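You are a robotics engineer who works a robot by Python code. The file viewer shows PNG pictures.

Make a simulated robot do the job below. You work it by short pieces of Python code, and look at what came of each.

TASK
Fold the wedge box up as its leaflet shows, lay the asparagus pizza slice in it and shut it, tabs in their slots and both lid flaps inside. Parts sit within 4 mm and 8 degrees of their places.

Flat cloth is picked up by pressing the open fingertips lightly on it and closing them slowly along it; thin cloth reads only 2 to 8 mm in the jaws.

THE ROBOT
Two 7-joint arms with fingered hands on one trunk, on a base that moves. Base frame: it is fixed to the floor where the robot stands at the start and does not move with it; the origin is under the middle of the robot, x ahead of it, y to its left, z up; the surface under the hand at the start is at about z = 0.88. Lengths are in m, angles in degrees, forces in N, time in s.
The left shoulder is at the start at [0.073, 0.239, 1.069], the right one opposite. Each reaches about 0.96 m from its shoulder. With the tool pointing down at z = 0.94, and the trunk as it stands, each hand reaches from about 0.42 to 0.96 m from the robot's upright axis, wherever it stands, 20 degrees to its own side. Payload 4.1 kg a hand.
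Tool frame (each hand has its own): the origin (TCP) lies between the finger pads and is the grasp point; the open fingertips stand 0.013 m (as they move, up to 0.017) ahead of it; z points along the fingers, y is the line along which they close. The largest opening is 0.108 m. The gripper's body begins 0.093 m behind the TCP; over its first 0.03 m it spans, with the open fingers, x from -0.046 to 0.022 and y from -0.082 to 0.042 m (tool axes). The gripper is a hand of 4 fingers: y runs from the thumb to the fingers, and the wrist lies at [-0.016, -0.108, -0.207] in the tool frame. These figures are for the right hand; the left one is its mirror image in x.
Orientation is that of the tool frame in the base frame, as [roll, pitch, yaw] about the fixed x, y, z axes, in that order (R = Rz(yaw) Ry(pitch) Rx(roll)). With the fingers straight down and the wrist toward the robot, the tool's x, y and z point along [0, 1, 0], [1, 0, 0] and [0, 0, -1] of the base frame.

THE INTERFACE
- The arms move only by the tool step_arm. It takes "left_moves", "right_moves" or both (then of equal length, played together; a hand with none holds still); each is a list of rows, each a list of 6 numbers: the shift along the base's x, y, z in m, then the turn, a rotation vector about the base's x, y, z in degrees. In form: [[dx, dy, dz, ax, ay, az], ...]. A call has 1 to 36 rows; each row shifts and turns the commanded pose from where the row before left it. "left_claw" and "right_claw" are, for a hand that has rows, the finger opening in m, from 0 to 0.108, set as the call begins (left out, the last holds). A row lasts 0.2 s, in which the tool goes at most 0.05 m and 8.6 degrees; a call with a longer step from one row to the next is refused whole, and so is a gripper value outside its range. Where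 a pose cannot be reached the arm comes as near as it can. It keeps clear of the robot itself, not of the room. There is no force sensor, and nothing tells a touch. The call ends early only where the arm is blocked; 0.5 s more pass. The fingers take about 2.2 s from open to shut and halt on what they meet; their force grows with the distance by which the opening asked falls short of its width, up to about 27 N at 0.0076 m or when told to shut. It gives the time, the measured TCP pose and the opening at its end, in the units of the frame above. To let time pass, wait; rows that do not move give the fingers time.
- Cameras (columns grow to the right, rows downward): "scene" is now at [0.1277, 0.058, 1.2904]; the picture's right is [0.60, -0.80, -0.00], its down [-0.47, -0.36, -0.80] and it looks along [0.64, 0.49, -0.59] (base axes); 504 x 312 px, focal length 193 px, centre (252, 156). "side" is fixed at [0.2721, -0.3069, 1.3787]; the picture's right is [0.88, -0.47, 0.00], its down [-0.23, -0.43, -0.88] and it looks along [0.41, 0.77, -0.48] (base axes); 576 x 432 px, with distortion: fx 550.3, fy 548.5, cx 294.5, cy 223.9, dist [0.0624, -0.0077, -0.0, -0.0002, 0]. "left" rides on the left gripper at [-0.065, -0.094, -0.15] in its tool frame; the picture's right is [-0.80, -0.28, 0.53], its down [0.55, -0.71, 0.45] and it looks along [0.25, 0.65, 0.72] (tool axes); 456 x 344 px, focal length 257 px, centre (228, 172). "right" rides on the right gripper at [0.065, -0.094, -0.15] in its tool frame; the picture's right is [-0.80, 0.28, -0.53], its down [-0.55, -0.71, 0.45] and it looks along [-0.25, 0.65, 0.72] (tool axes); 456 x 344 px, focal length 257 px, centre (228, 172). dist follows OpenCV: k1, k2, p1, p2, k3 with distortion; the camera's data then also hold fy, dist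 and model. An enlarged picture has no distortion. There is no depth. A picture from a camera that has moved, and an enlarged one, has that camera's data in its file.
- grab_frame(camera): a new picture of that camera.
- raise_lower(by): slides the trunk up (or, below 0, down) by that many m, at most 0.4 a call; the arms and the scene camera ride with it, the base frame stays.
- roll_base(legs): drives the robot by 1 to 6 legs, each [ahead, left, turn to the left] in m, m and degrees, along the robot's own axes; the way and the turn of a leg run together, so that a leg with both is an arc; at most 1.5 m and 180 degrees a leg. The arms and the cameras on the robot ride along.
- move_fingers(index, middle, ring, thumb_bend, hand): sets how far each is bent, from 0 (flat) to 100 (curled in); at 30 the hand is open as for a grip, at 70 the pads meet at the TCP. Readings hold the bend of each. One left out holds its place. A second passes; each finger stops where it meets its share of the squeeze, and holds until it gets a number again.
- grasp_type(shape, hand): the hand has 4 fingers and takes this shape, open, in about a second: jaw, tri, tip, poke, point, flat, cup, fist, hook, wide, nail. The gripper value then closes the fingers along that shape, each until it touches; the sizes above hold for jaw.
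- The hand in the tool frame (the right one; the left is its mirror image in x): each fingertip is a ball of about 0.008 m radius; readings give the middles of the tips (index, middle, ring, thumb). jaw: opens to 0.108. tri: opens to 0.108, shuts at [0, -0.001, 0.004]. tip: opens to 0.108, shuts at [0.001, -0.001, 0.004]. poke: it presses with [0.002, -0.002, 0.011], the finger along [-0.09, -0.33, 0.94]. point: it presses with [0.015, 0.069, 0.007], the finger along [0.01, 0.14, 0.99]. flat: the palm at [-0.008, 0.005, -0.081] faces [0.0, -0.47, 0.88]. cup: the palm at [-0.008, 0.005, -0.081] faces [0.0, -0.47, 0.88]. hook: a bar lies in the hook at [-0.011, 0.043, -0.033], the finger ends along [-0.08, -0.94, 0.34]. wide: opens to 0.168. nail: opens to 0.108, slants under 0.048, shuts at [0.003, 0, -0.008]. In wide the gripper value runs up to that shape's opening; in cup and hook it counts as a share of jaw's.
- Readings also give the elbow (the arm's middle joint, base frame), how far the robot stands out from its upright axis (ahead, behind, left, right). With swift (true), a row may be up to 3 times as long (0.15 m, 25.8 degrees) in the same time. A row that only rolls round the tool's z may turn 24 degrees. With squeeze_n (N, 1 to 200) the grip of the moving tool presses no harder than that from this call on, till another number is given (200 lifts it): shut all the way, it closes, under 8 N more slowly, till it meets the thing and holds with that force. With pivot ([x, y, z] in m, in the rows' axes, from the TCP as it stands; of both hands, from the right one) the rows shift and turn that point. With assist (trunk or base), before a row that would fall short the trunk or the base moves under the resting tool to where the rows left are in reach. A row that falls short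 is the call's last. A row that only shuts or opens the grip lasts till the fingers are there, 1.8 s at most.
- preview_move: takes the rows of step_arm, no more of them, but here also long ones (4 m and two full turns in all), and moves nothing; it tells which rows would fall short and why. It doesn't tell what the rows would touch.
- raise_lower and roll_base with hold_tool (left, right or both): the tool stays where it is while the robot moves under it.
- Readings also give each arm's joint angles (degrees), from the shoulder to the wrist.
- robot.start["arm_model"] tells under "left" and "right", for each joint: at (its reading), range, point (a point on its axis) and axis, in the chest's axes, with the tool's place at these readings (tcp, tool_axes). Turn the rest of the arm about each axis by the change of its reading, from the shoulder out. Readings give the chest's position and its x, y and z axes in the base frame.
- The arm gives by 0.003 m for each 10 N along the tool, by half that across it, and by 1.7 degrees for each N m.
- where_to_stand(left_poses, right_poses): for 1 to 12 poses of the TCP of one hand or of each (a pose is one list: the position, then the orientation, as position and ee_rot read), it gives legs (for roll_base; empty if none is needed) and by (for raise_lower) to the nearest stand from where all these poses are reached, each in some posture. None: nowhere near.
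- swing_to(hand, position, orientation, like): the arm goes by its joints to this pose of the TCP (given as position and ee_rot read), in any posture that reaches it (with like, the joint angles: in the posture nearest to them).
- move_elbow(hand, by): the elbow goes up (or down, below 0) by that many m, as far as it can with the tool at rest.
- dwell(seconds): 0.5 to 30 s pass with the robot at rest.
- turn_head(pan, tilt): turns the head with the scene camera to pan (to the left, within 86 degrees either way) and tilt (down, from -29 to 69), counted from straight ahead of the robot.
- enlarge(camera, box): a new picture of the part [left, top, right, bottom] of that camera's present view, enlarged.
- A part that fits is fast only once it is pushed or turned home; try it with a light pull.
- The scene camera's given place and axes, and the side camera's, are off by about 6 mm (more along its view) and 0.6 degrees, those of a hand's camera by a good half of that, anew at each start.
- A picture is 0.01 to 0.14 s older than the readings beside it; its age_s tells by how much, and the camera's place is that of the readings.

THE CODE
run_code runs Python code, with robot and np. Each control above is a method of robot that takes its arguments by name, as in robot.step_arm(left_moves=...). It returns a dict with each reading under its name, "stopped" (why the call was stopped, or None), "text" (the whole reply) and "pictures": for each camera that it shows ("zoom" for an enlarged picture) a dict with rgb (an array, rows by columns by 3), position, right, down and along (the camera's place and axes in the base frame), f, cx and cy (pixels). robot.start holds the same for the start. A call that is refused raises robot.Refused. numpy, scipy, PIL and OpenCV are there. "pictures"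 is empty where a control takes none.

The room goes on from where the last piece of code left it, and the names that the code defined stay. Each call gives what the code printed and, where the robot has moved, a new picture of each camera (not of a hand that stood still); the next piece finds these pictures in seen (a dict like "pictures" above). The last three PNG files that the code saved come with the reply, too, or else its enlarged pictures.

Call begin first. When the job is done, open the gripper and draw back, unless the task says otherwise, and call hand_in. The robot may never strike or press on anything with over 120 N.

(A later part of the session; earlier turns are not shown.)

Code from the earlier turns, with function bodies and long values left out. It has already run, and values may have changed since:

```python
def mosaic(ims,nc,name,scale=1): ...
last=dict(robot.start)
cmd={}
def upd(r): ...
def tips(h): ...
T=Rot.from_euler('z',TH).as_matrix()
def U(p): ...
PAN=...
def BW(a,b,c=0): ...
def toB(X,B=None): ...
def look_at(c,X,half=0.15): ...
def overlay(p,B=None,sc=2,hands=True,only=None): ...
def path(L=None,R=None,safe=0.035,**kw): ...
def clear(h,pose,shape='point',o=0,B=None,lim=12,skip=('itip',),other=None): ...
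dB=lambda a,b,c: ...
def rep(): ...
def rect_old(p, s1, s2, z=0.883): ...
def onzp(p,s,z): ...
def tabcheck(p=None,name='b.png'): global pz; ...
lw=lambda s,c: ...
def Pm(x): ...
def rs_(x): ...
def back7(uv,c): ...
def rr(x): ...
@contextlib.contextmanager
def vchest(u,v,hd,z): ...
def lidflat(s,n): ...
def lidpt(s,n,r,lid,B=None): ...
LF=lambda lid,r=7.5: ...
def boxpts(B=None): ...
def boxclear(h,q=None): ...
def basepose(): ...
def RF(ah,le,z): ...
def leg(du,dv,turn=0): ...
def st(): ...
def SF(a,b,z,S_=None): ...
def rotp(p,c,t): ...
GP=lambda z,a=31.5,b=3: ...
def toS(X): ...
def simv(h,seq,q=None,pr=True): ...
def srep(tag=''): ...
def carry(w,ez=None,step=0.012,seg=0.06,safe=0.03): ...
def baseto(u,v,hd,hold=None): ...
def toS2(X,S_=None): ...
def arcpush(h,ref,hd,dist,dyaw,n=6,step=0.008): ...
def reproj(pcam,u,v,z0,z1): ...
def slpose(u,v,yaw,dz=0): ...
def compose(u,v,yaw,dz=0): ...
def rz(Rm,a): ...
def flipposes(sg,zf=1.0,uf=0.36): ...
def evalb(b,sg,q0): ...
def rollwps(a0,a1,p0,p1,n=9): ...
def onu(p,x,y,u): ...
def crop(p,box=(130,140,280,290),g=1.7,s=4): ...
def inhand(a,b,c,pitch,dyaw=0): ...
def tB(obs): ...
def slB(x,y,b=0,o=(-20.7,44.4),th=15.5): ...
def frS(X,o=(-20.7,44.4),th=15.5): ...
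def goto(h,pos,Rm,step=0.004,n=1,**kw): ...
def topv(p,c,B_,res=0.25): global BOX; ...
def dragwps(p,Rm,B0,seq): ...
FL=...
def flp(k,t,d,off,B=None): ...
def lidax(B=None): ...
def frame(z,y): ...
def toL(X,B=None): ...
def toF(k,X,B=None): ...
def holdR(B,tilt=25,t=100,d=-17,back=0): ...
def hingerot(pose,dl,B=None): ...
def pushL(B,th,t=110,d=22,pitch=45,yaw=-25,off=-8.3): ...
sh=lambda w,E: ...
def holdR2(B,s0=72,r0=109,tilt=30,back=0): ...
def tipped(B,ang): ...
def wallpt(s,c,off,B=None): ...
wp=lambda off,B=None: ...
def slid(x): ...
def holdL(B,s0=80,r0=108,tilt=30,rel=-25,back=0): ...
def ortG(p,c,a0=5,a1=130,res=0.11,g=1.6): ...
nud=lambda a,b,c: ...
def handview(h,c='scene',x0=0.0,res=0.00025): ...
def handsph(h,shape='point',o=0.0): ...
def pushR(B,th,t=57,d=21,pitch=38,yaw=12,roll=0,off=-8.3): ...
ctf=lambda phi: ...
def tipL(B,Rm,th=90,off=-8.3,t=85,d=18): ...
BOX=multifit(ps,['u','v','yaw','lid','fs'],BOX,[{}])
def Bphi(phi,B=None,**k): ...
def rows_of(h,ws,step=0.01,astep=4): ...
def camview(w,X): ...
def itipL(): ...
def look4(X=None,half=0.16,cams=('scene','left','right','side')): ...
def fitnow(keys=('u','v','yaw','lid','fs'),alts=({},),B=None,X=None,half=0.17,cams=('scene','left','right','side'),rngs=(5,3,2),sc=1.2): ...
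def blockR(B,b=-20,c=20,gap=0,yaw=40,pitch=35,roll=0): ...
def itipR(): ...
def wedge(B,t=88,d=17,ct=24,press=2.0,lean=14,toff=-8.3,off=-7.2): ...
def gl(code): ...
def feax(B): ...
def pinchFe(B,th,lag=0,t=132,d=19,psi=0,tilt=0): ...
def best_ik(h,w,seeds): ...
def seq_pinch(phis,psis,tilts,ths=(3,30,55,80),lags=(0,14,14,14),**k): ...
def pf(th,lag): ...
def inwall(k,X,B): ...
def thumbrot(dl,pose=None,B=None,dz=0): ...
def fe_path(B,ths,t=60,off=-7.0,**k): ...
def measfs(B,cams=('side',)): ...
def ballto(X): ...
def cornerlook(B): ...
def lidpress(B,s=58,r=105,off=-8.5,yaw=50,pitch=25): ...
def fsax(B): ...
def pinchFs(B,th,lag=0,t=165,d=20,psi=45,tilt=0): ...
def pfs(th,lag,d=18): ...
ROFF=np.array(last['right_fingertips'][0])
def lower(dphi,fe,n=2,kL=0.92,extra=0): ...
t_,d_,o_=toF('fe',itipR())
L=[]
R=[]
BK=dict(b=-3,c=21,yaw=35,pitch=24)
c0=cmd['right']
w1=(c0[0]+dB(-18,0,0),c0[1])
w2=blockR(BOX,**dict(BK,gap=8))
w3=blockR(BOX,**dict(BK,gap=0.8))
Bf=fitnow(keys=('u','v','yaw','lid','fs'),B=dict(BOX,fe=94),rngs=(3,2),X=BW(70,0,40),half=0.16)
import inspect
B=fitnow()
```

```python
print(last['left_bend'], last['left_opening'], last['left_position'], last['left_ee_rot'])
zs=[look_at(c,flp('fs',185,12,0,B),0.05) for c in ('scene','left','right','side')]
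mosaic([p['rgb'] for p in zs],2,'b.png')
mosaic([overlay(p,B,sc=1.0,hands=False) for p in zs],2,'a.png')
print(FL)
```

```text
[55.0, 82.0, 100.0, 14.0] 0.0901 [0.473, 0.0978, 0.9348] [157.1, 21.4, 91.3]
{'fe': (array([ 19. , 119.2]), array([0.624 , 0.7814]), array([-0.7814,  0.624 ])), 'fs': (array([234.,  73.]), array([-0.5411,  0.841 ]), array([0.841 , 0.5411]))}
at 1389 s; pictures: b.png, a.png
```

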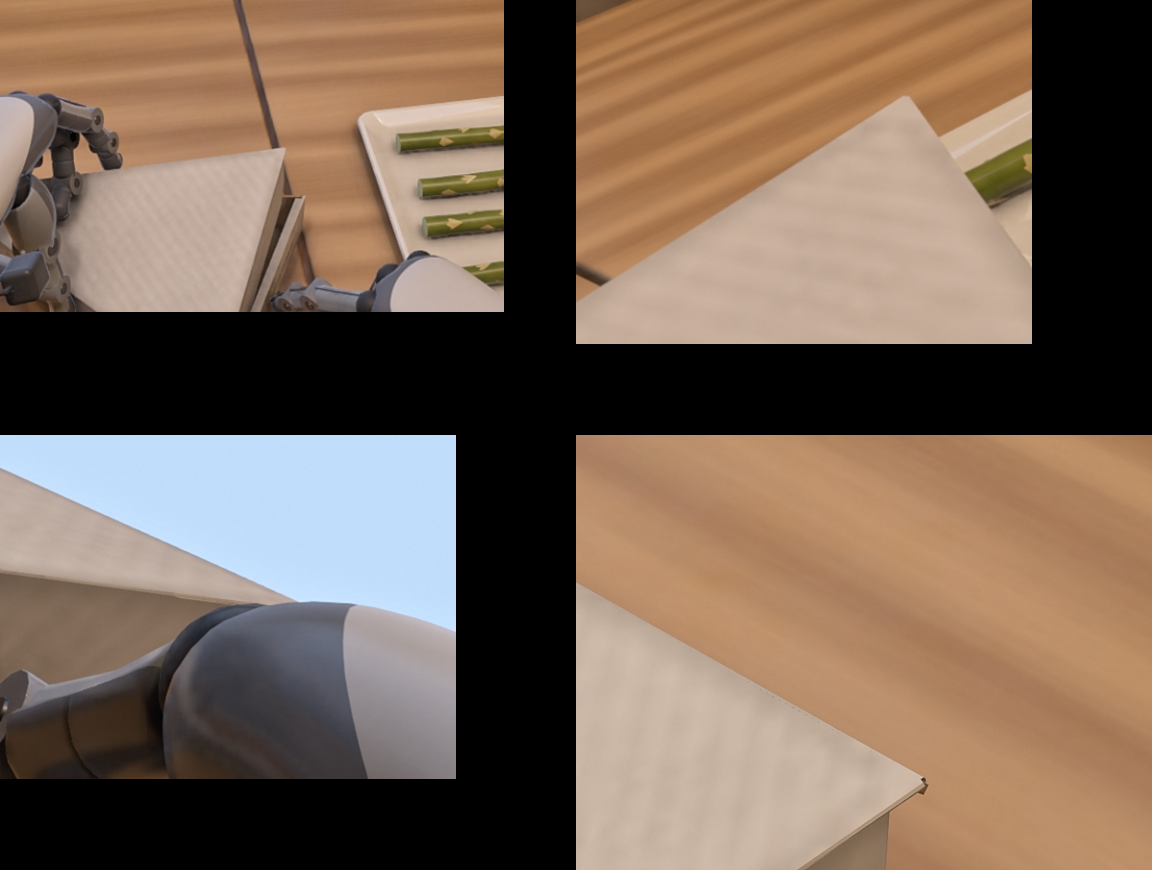

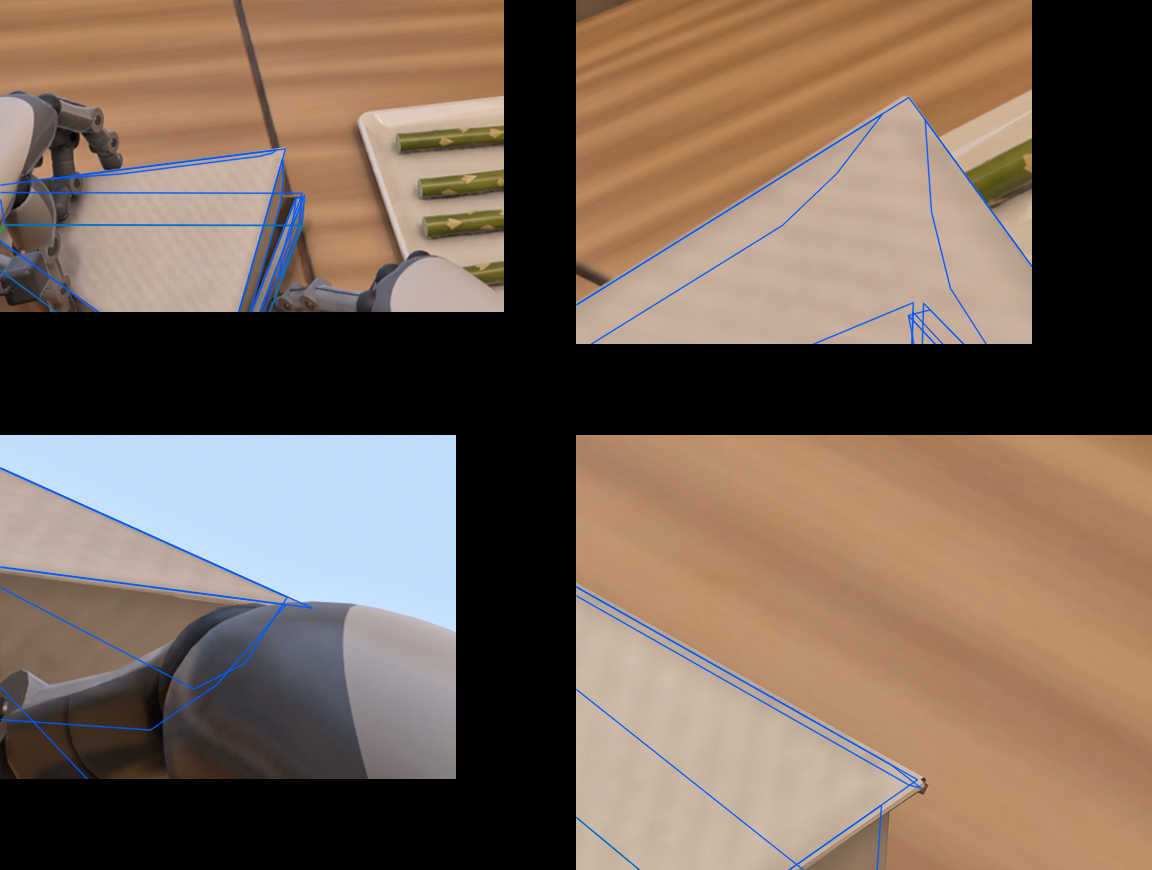

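```python
from scipy.optimize import brentq
def fsfromidx(B,off=-6.5,X=None):
    X=itipL() if X is None else X
    f=lambda a: toF('fs',X,dict(B,fs=a))[2]-off
    try: return brentq(f,40,135)
    except Exception: return np.nan
def midL(B): return toL(tips('left')[1],B).round(1)
BOX.update(u=B['u'],v=B['v'],yaw=B['yaw'],lid=B['lid'],fs=73)
print('before',fsfromidx(BOX),midL(BOX))
upd(robot.move_fingers(hand='left',index=59)); print(last['left_bend'],last['left_fingertips'][0],fsfromidx(BOX))
for i in range(3):
    upd(robot.dwell(seconds=1.0)); print(last['left_bend'],last['left_fingertips'][0],round(fsfromidx(BOX),1))
B=fitnow(keys=('u','v','yaw','lid'),B=dict(BOX,fs=85))
print(fsfromidx(B),midL(B))
```

```text
before 68.65302618285997 [163.8  39.1 -11.3]
[56.0, 82.0, 100.0, 16.0] [-0.0091, 0.026, 0.0052] 77.5528629712319
[56.0, 82.0, 100.0, 16.0] [-0.0091, 0.026, 0.0052] 77.7
[56.0, 82.0, 100.0, 16.0] [-0.0091, 0.026, 0.0052] 77.7
[56.0, 82.0, 100.0, 16.0] [-0.0091, 0.026, 0.0052] 77.9
{'u': 0.3949, 'v': -0.2004, 'yaw': 62.4, 'lid': 65.7} score 210.66
idx [84.  11.6 -8.6] thumb [125.9 -10.9  -6.6] tips [[-0.0091, 0.026, 0.0052], [0.0083, -0.0762, -0.0042]]
75.07257911650557 [163.5  39.8 -12.3]
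at 1393 s; pictures: scene, side, a.png
```

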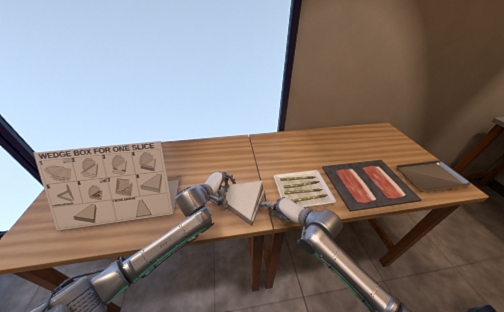

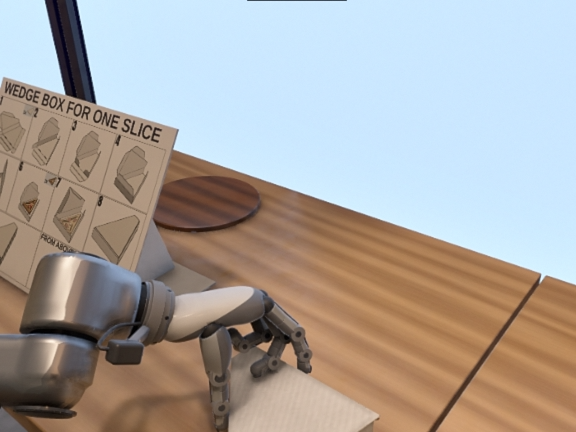

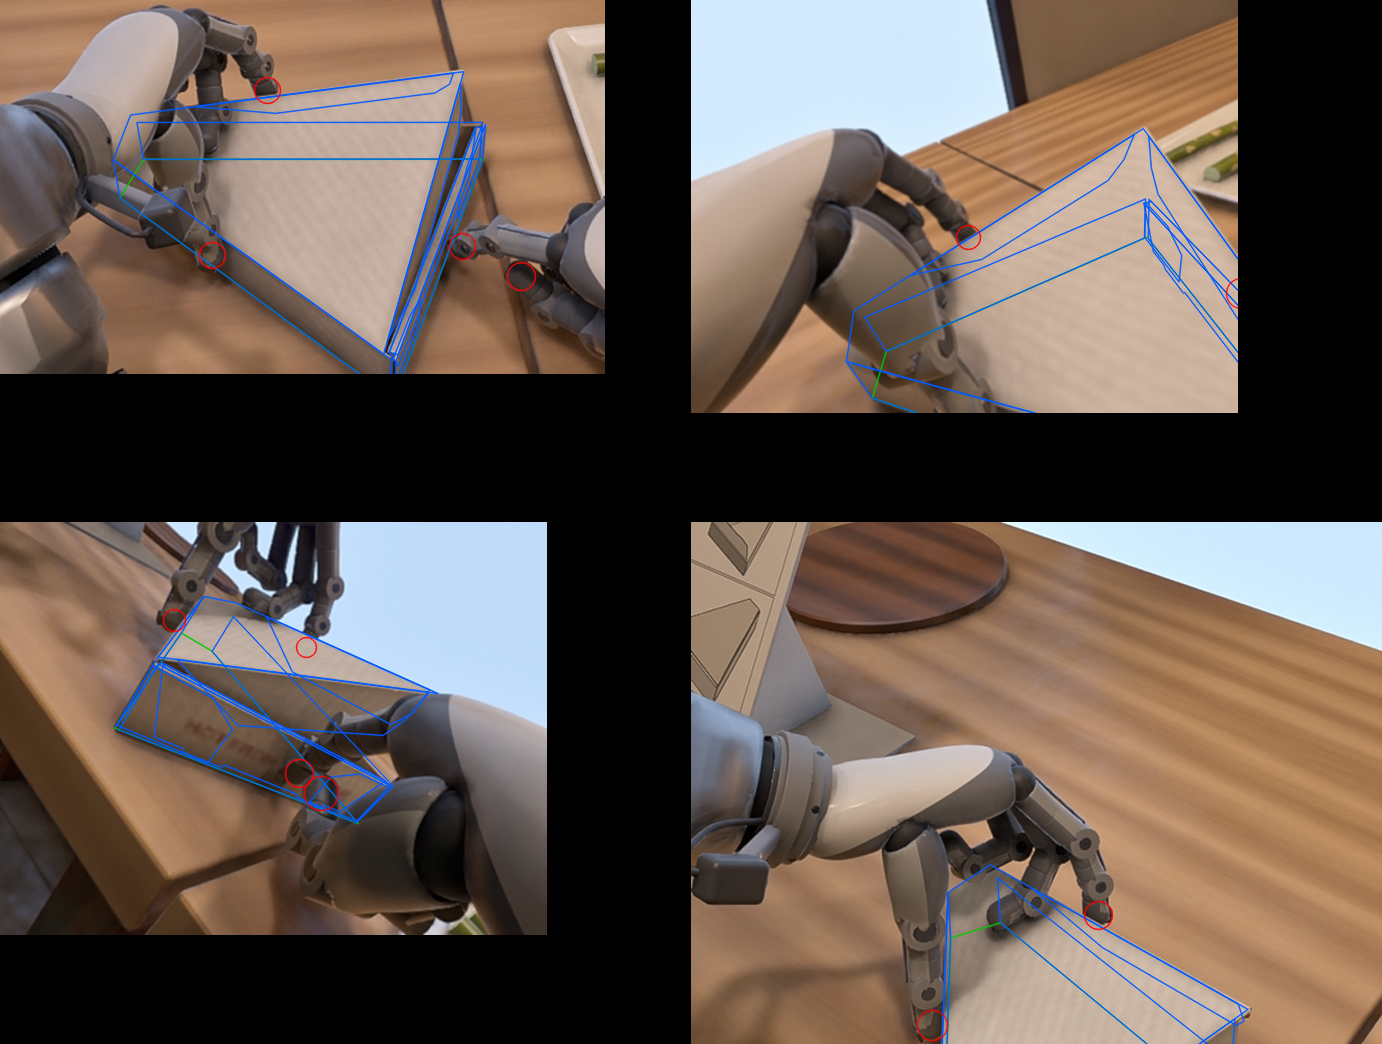

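```python
upd(robot.step_arm(left_moves=[[0]*6],squeeze_n=24)); print(last['left_bend'],last['left_fingertips'][0],fsfromidx(BOX))
upd(robot.move_fingers(hand='left',index=59)); print(last['left_bend'],last['left_fingertips'][0],fsfromidx(BOX))
for i in range(3):
    upd(robot.dwell(seconds=1.0)); print(last['left_bend'],last['left_fingertips'][0],round(fsfromidx(BOX),1))
B=fitnow(keys=('u','v','yaw','lid'),B=dict(BOX,fs=85))
print(fsfromidx(B),midL(B))
```

```text
[56.0, 82.0, 100.0, 16.0] [-0.0091, 0.026, 0.0052] 77.91744896441627
[56.0, 82.0, 100.0, 15.0] [-0.0076, 0.0262, 0.0053] 76.7399669102832
[57.0, 83.0, 100.0, 15.0] [-0.0103, 0.0254, 0.0044] 81.5
[58.0, 81.0, 100.0, 13.0] [-0.0081, 0.0233, 0.0048] 90.8
[56.0, 82.0, 100.0, 15.0] [-0.0091, 0.0251, 0.005] 86.3
{'u': 0.3953, 'v': -0.2003, 'yaw': 62.7, 'lid': 67.1} score 211.99
idx [84.5  9.6 -7.4] thumb [125.3 -11.5  -6.7] tips [[-0.0091, 0.0251, 0.005], [0.0083, -0.0762, -0.0042]]
79.93657185217161 [163.3  39.9 -11.4]
at 1398 s; pictures: scene, side, a.png
```

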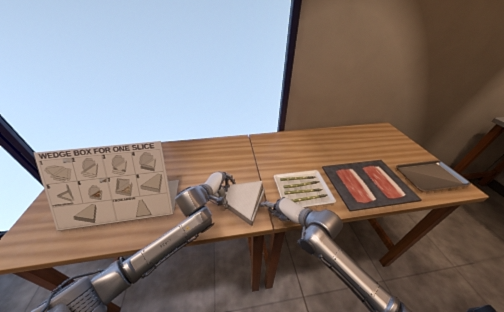

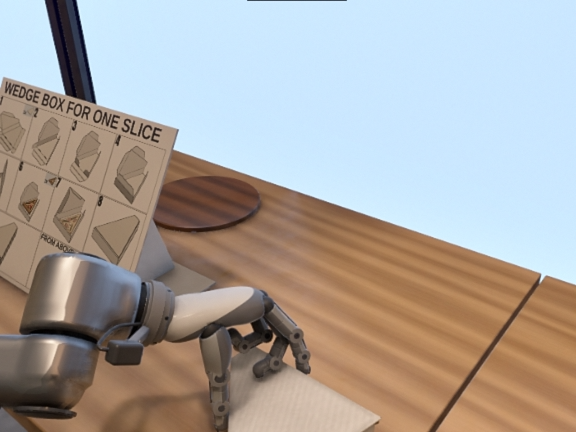

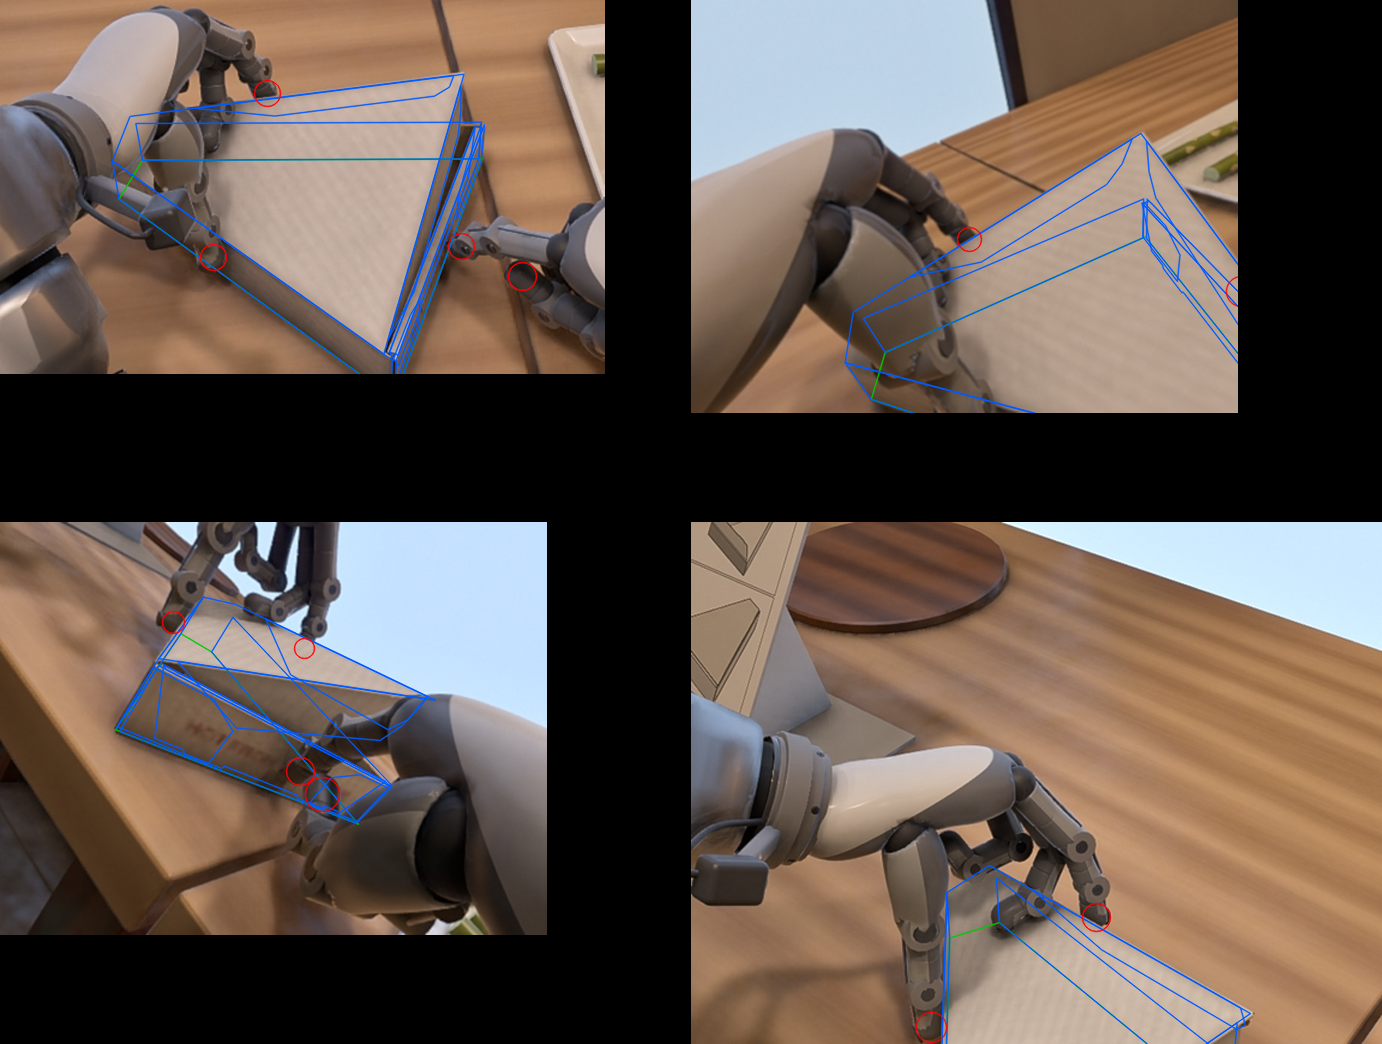

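```python
BOX.update(u=B['u'],v=B['v'],yaw=B['yaw'],lid=B['lid'],fs=80)
print(np.array(last['left_fingertips']))
for i,n in enumerate(['idx','mid','ring','thumb']):
    X=tips('left')[i]; print(n,'lid',toL(X,BOX).round(1),'box',np.round(toB(X),1) if True else '', 'U',U(X).round(4))
print(cmd['left'][0],U(cmd['left'][0]), (T.T@cmd['left'][1]).round(3) if T.shape==(3,3) else T)
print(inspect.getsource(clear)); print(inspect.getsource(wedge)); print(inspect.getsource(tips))
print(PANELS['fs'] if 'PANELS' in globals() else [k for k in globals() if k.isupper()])
```

```text
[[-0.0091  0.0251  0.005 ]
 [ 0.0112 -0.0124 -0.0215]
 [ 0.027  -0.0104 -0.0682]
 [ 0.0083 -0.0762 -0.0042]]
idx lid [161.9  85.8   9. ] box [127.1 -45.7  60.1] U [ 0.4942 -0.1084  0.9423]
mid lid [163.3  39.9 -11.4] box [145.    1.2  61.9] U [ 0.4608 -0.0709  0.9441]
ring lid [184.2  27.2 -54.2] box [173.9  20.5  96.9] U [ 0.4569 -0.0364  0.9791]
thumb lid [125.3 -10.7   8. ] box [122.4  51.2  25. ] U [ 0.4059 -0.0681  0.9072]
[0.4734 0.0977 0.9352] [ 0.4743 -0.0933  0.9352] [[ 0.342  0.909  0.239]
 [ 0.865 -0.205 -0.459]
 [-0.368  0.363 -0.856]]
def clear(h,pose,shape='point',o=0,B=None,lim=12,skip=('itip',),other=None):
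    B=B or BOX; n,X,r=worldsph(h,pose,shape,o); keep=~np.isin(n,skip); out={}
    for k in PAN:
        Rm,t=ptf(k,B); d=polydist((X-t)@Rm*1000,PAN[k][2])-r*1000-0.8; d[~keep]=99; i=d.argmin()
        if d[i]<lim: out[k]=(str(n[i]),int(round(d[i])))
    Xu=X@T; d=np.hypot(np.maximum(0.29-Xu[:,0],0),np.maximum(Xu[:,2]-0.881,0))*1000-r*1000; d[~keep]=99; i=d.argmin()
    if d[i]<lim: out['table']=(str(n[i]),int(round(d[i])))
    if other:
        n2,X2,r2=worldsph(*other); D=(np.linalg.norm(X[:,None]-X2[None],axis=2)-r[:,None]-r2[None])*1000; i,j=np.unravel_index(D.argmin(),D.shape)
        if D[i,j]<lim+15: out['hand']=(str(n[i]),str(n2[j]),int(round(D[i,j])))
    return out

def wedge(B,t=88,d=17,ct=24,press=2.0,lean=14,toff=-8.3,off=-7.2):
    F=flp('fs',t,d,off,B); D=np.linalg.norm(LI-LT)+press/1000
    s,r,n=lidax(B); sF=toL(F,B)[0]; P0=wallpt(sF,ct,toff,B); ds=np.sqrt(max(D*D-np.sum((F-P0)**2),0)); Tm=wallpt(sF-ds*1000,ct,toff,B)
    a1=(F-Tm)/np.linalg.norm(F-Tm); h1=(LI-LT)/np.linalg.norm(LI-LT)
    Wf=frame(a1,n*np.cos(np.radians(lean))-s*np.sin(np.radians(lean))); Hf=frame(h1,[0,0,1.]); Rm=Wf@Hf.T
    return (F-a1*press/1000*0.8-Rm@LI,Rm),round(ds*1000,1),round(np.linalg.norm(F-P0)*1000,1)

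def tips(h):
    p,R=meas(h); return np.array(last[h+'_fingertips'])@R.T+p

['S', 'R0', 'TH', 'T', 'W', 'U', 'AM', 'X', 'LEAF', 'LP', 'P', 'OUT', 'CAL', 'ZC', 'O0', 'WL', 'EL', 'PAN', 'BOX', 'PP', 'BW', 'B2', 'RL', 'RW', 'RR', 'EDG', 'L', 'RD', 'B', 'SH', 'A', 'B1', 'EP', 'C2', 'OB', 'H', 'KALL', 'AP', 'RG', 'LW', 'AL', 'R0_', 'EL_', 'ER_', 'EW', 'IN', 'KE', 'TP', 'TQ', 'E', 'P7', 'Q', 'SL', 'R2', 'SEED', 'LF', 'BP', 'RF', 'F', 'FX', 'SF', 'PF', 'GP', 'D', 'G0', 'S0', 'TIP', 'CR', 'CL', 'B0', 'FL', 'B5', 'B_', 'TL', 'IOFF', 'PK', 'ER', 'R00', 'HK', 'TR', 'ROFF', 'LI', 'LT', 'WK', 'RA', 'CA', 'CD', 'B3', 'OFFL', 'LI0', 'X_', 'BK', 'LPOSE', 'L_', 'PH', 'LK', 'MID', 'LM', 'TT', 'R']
at 1398 s; pictures: none, as the robot has not moved
```

```python
upd(robot.move_fingers(hand='left',index=46)); upd(robot.dwell(seconds=1.0)); print(last['left_bend'],last['left_fingertips'])
upd(robot.move_fingers(hand='left',middle=84)); upd(robot.dwell(seconds=1.0)); print(last['left_bend'],last['left_fingertips'])
B=fitnow(keys=('u','v','yaw','lid','fs'),alts=({},{'lid':60},{'lid':56}),B=dict(BOX,fs=60,lid=63))
print(fsfromidx(B),midL(B))
```

```text
[46.0, 82.0, 100.0, 17.0] [[-0.0082, 0.0401, 0.0046], [0.0121, -0.0117, -0.0224], [0.027, -0.0104, -0.0682], [0.0082, -0.075, -0.0039]]
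[46.0, 84.0, 100.0, 17.0] [[-0.0082, 0.0401, 0.0046], [0.0128, -0.0144, -0.0268], [0.027, -0.0104, -0.0682], [0.0082, -0.075, -0.0039]]
{'u': 0.3994, 'v': -0.1968, 'yaw': 61.1, 'lid': 65.8, 'fs': 59.3} score 242.77
idx [ 86.7  16.4 -10.6] thumb [118.6 -11.7  -8. ] tips [[-0.0082, 0.0401, 0.0046], [0.0082, -0.075, -0.0039]]
46.02834729165751 [158.   33.7 -16.6]
at 1402 s; pictures: scene, left, side, a.png
```

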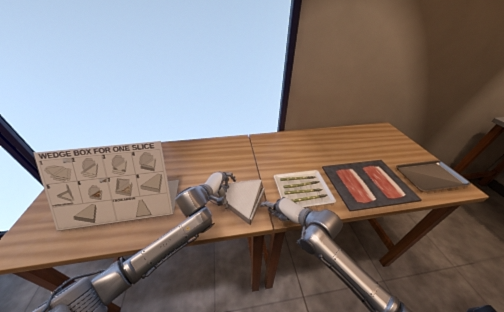

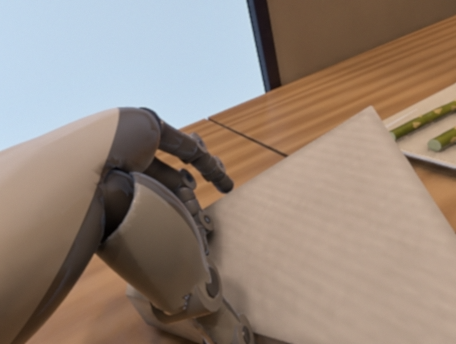

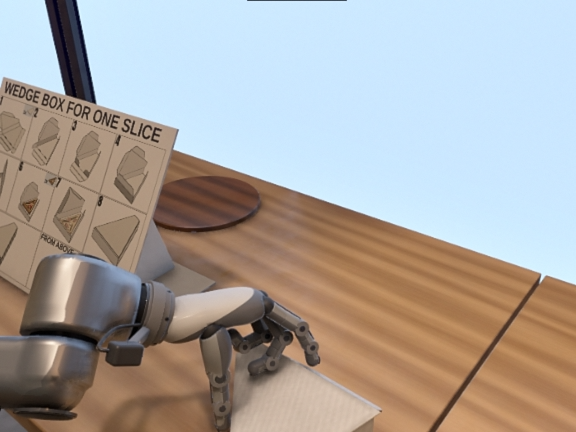

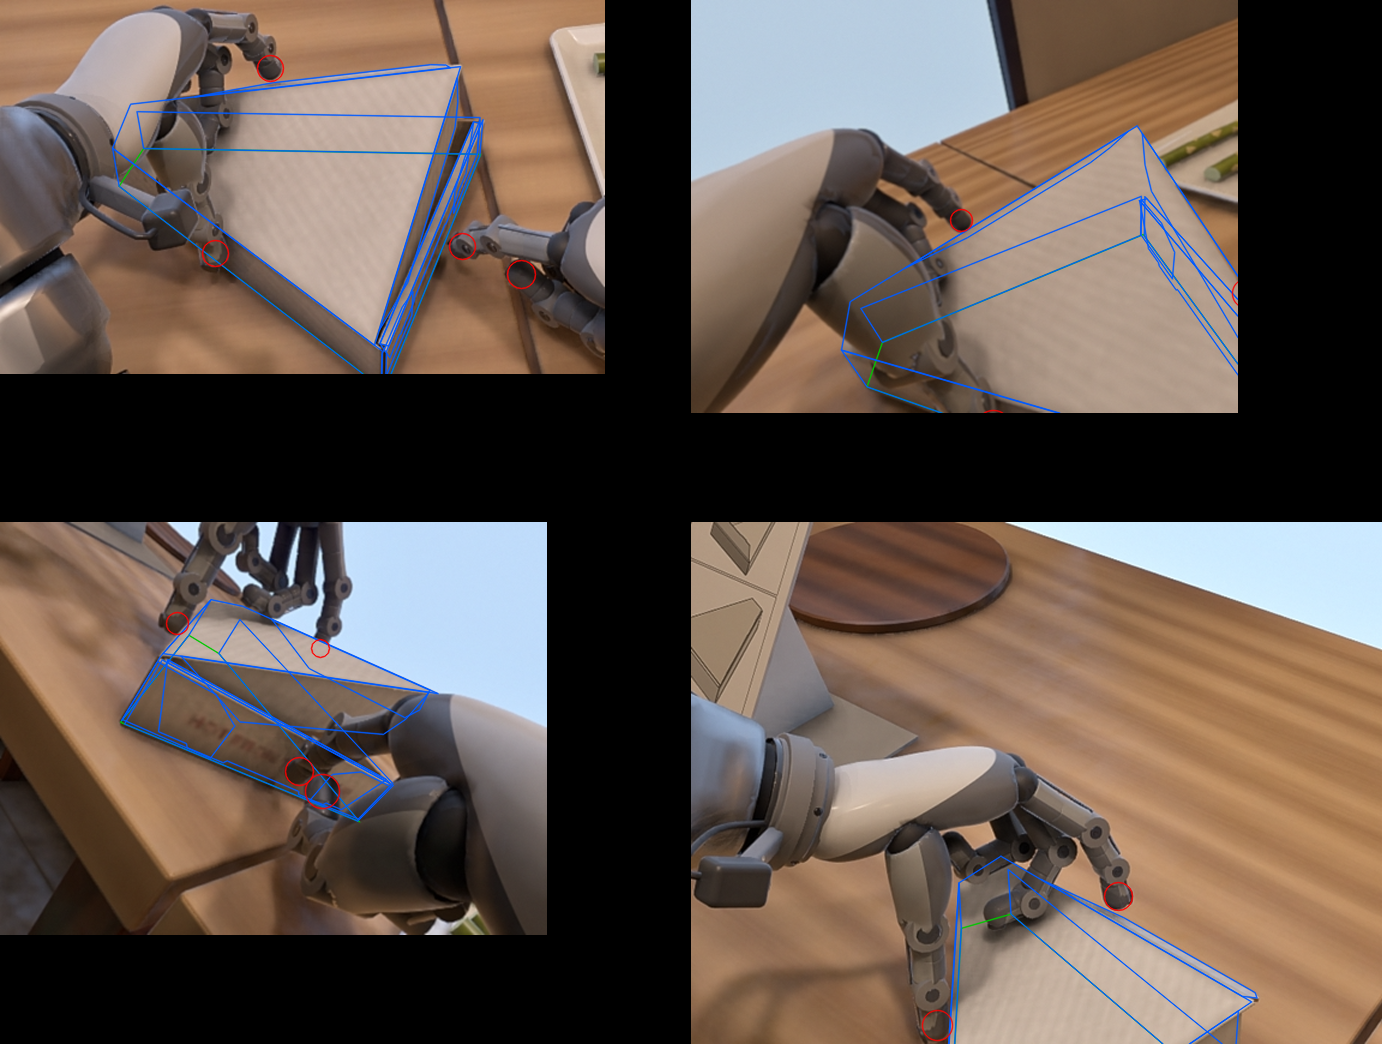

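```python
BOX.update({k:B[k] for k in('u','v','yaw','lid','fs')})
X=tips('left')[1]
zs=[look_at(c,X,0.05) for c in ('scene','left','right','side')]
import cv2
mosaic([cv2.resize(p['rgb'],None,fx=1.5,fy=1.5,interpolation=cv2.INTER_CUBIC) for p in zs],2,'b.png')
print('right ball',toB(itipR()).round(1))
```

```text
right ball [-14.7  -1.1  22.4]
at 1402 s; pictures: b.png
```

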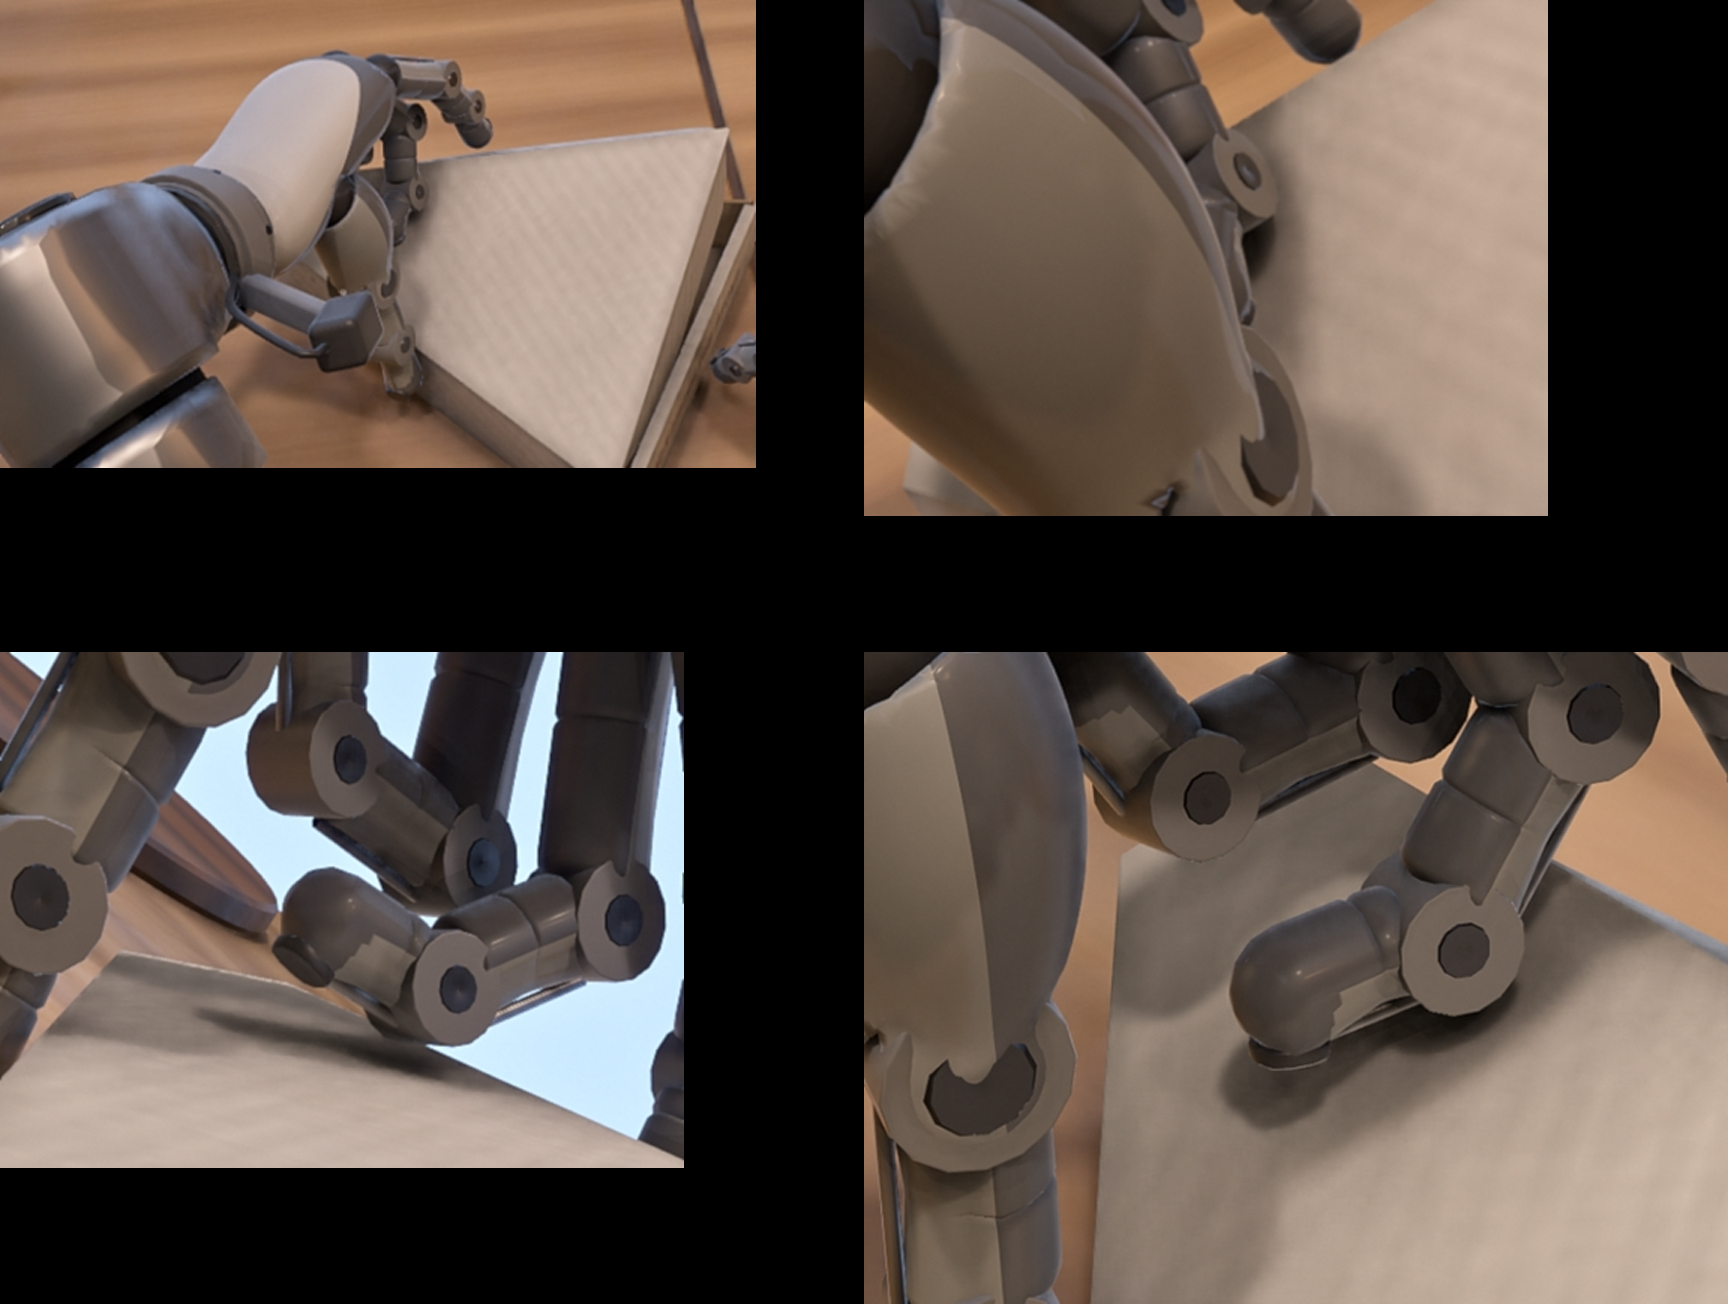

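```python
upd(robot.move_fingers(hand='left',middle=88)); upd(robot.dwell(seconds=1.0)); print(last['left_bend'],last['left_fingertips'])
B=fitnow(keys=('u','v','yaw','lid','fs'),alts=({},{'lid':60},{'lid':56}),B=dict(BOX,lid=63))
print(fsfromidx(B),midL(B))
X=tips('left')[1]
zs=[look_at(c,X,0.05) for c in ('right','side')]
mosaic([cv2.resize(p['rgb'],None,fx=1.5,fy=1.5,interpolation=cv2.INTER_CUBIC) for p in zs],2,'b.png')
```

```text
[46.0, 88.0, 100.0, 17.0] [[-0.0082, 0.0401, 0.0046], [0.0111, -0.0145, -0.0363], [0.027, -0.0104, -0.0682], [0.0082, -0.075, -0.0039]]
{'u': 0.3996, 'v': -0.1967, 'yaw': 61.1, 'lid': 65.8, 'fs': 59.5} score 244.84
idx [ 86.7  16.1 -10.5] thumb [118.3 -11.7  -8.2] tips [[-0.0082, 0.0401, 0.0046], [0.0082, -0.075, -0.0039]]
46.25250396750296 [157.5  33.1 -26.3]
at 1404 s; pictures: scene, side, a.png, b.png
```

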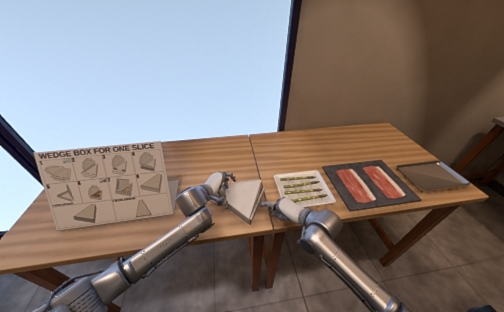

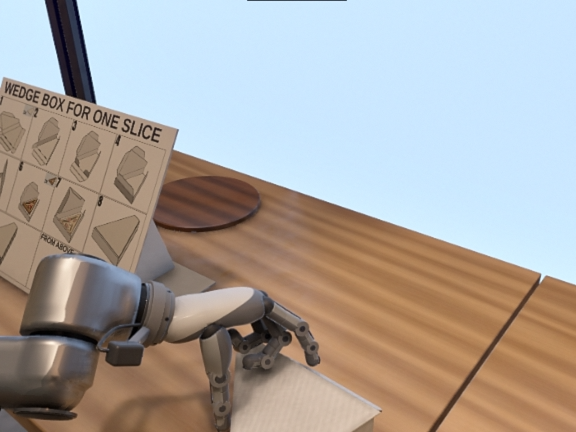

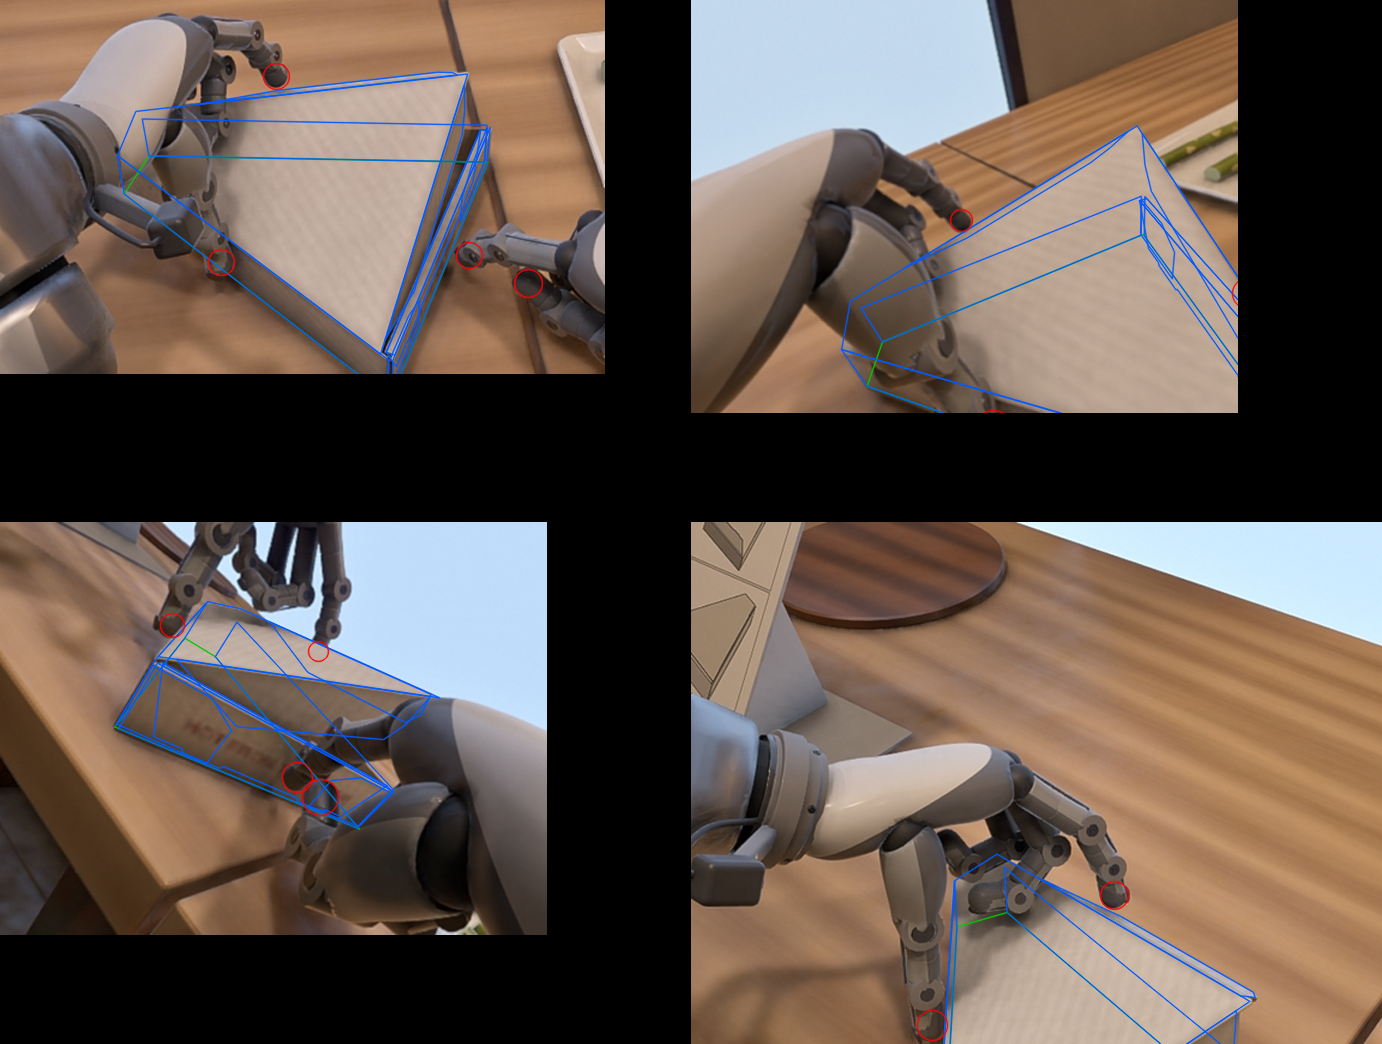

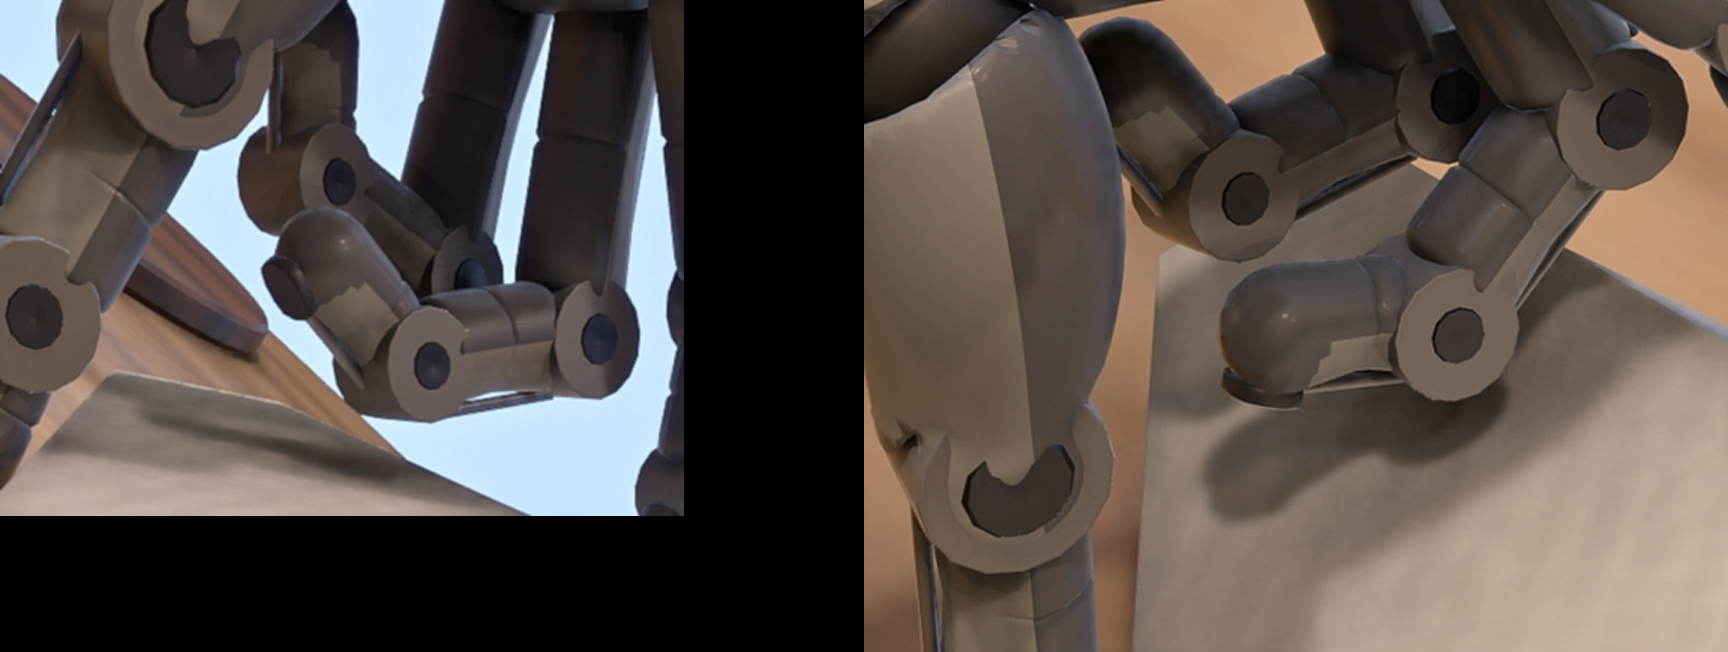

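```python
BOX.update({k:B[k] for k in('u','v','yaw','lid','fs')})
P=np.array(PAN['fs'][2]); o,e,n=FL['fs']; print('fs poly t,d',np.c_[(P-o)@e,(P-o)@n].round(1).tolist())
print('BK',BK)
path(L=[thumbrot(4.0)],step=0.004,astep=1.5)
X=itipR(); x=toB(X); print('right ball',x.round(1))
dx=BW(-9.6,x[1],x[2])-BW(*x)
path(R=[(cmd['right'][0]+dx,cmd['right'][1])],step=0.003)
print('right ball',toB(itipR()).round(1))
B=fitnow(keys=('u','v','yaw','lid','fs'))
print(fsfromidx(B),midL(B),toL(itipL(),B).round(1),toB(itipL()).round(1))
X=tips('left')[1]
zs=[look_at(c,X,0.05) for c in ('right','side')]
mosaic([cv2.resize(p['rgb'],None,fx=1.5,fy=1.5,interpolation=cv2.INTER_CUBIC) for p in zs],2,'b.png')
```

```text
fs poly t,d [[42.0, 0.1], [82.6, 31.5], [183.8, 31.5], [195.5, 18.8], [201.6, 0.1]]
BK {'b': -3, 'c': 21, 'yaw': 35, 'pitch': 24}
left at [0.4754 0.097  0.9297] err mm [ 0.5 -0.  -1.1] deg [ 0.1 -0.4 -0.1] open 0.1017 elbow [-0.0196, 0.2792, 1.0639]
right ball [-14.7  -1.1  22.4]
right at [ 0.4252 -0.0964  0.8778] err mm [ 0.5 -1.5  1.6] deg [-0.   0.1  0.1] open 0.1038 elbow [0.0887, -0.4923, 1.0042]
right ball [-10.4  -1.2  22.8]
{'u': 0.3998, 'v': -0.1967, 'yaw': 61.2, 'lid': 65.5, 'fs': 59.8} score 241.66
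idx [87.1 23.2 -6.9] thumb [118.4 -12.   -7.8] tips [[-0.0082, 0.0401, 0.0046], [0.0086, -0.0756, -0.0043]]
58.824875666180475 [157.3  36.3 -22.4] [165.6  94.9  16.6] [127.3 -57.   59. ]
at 1405 s; pictures: scene, right, left, side, a.png, b.png
```

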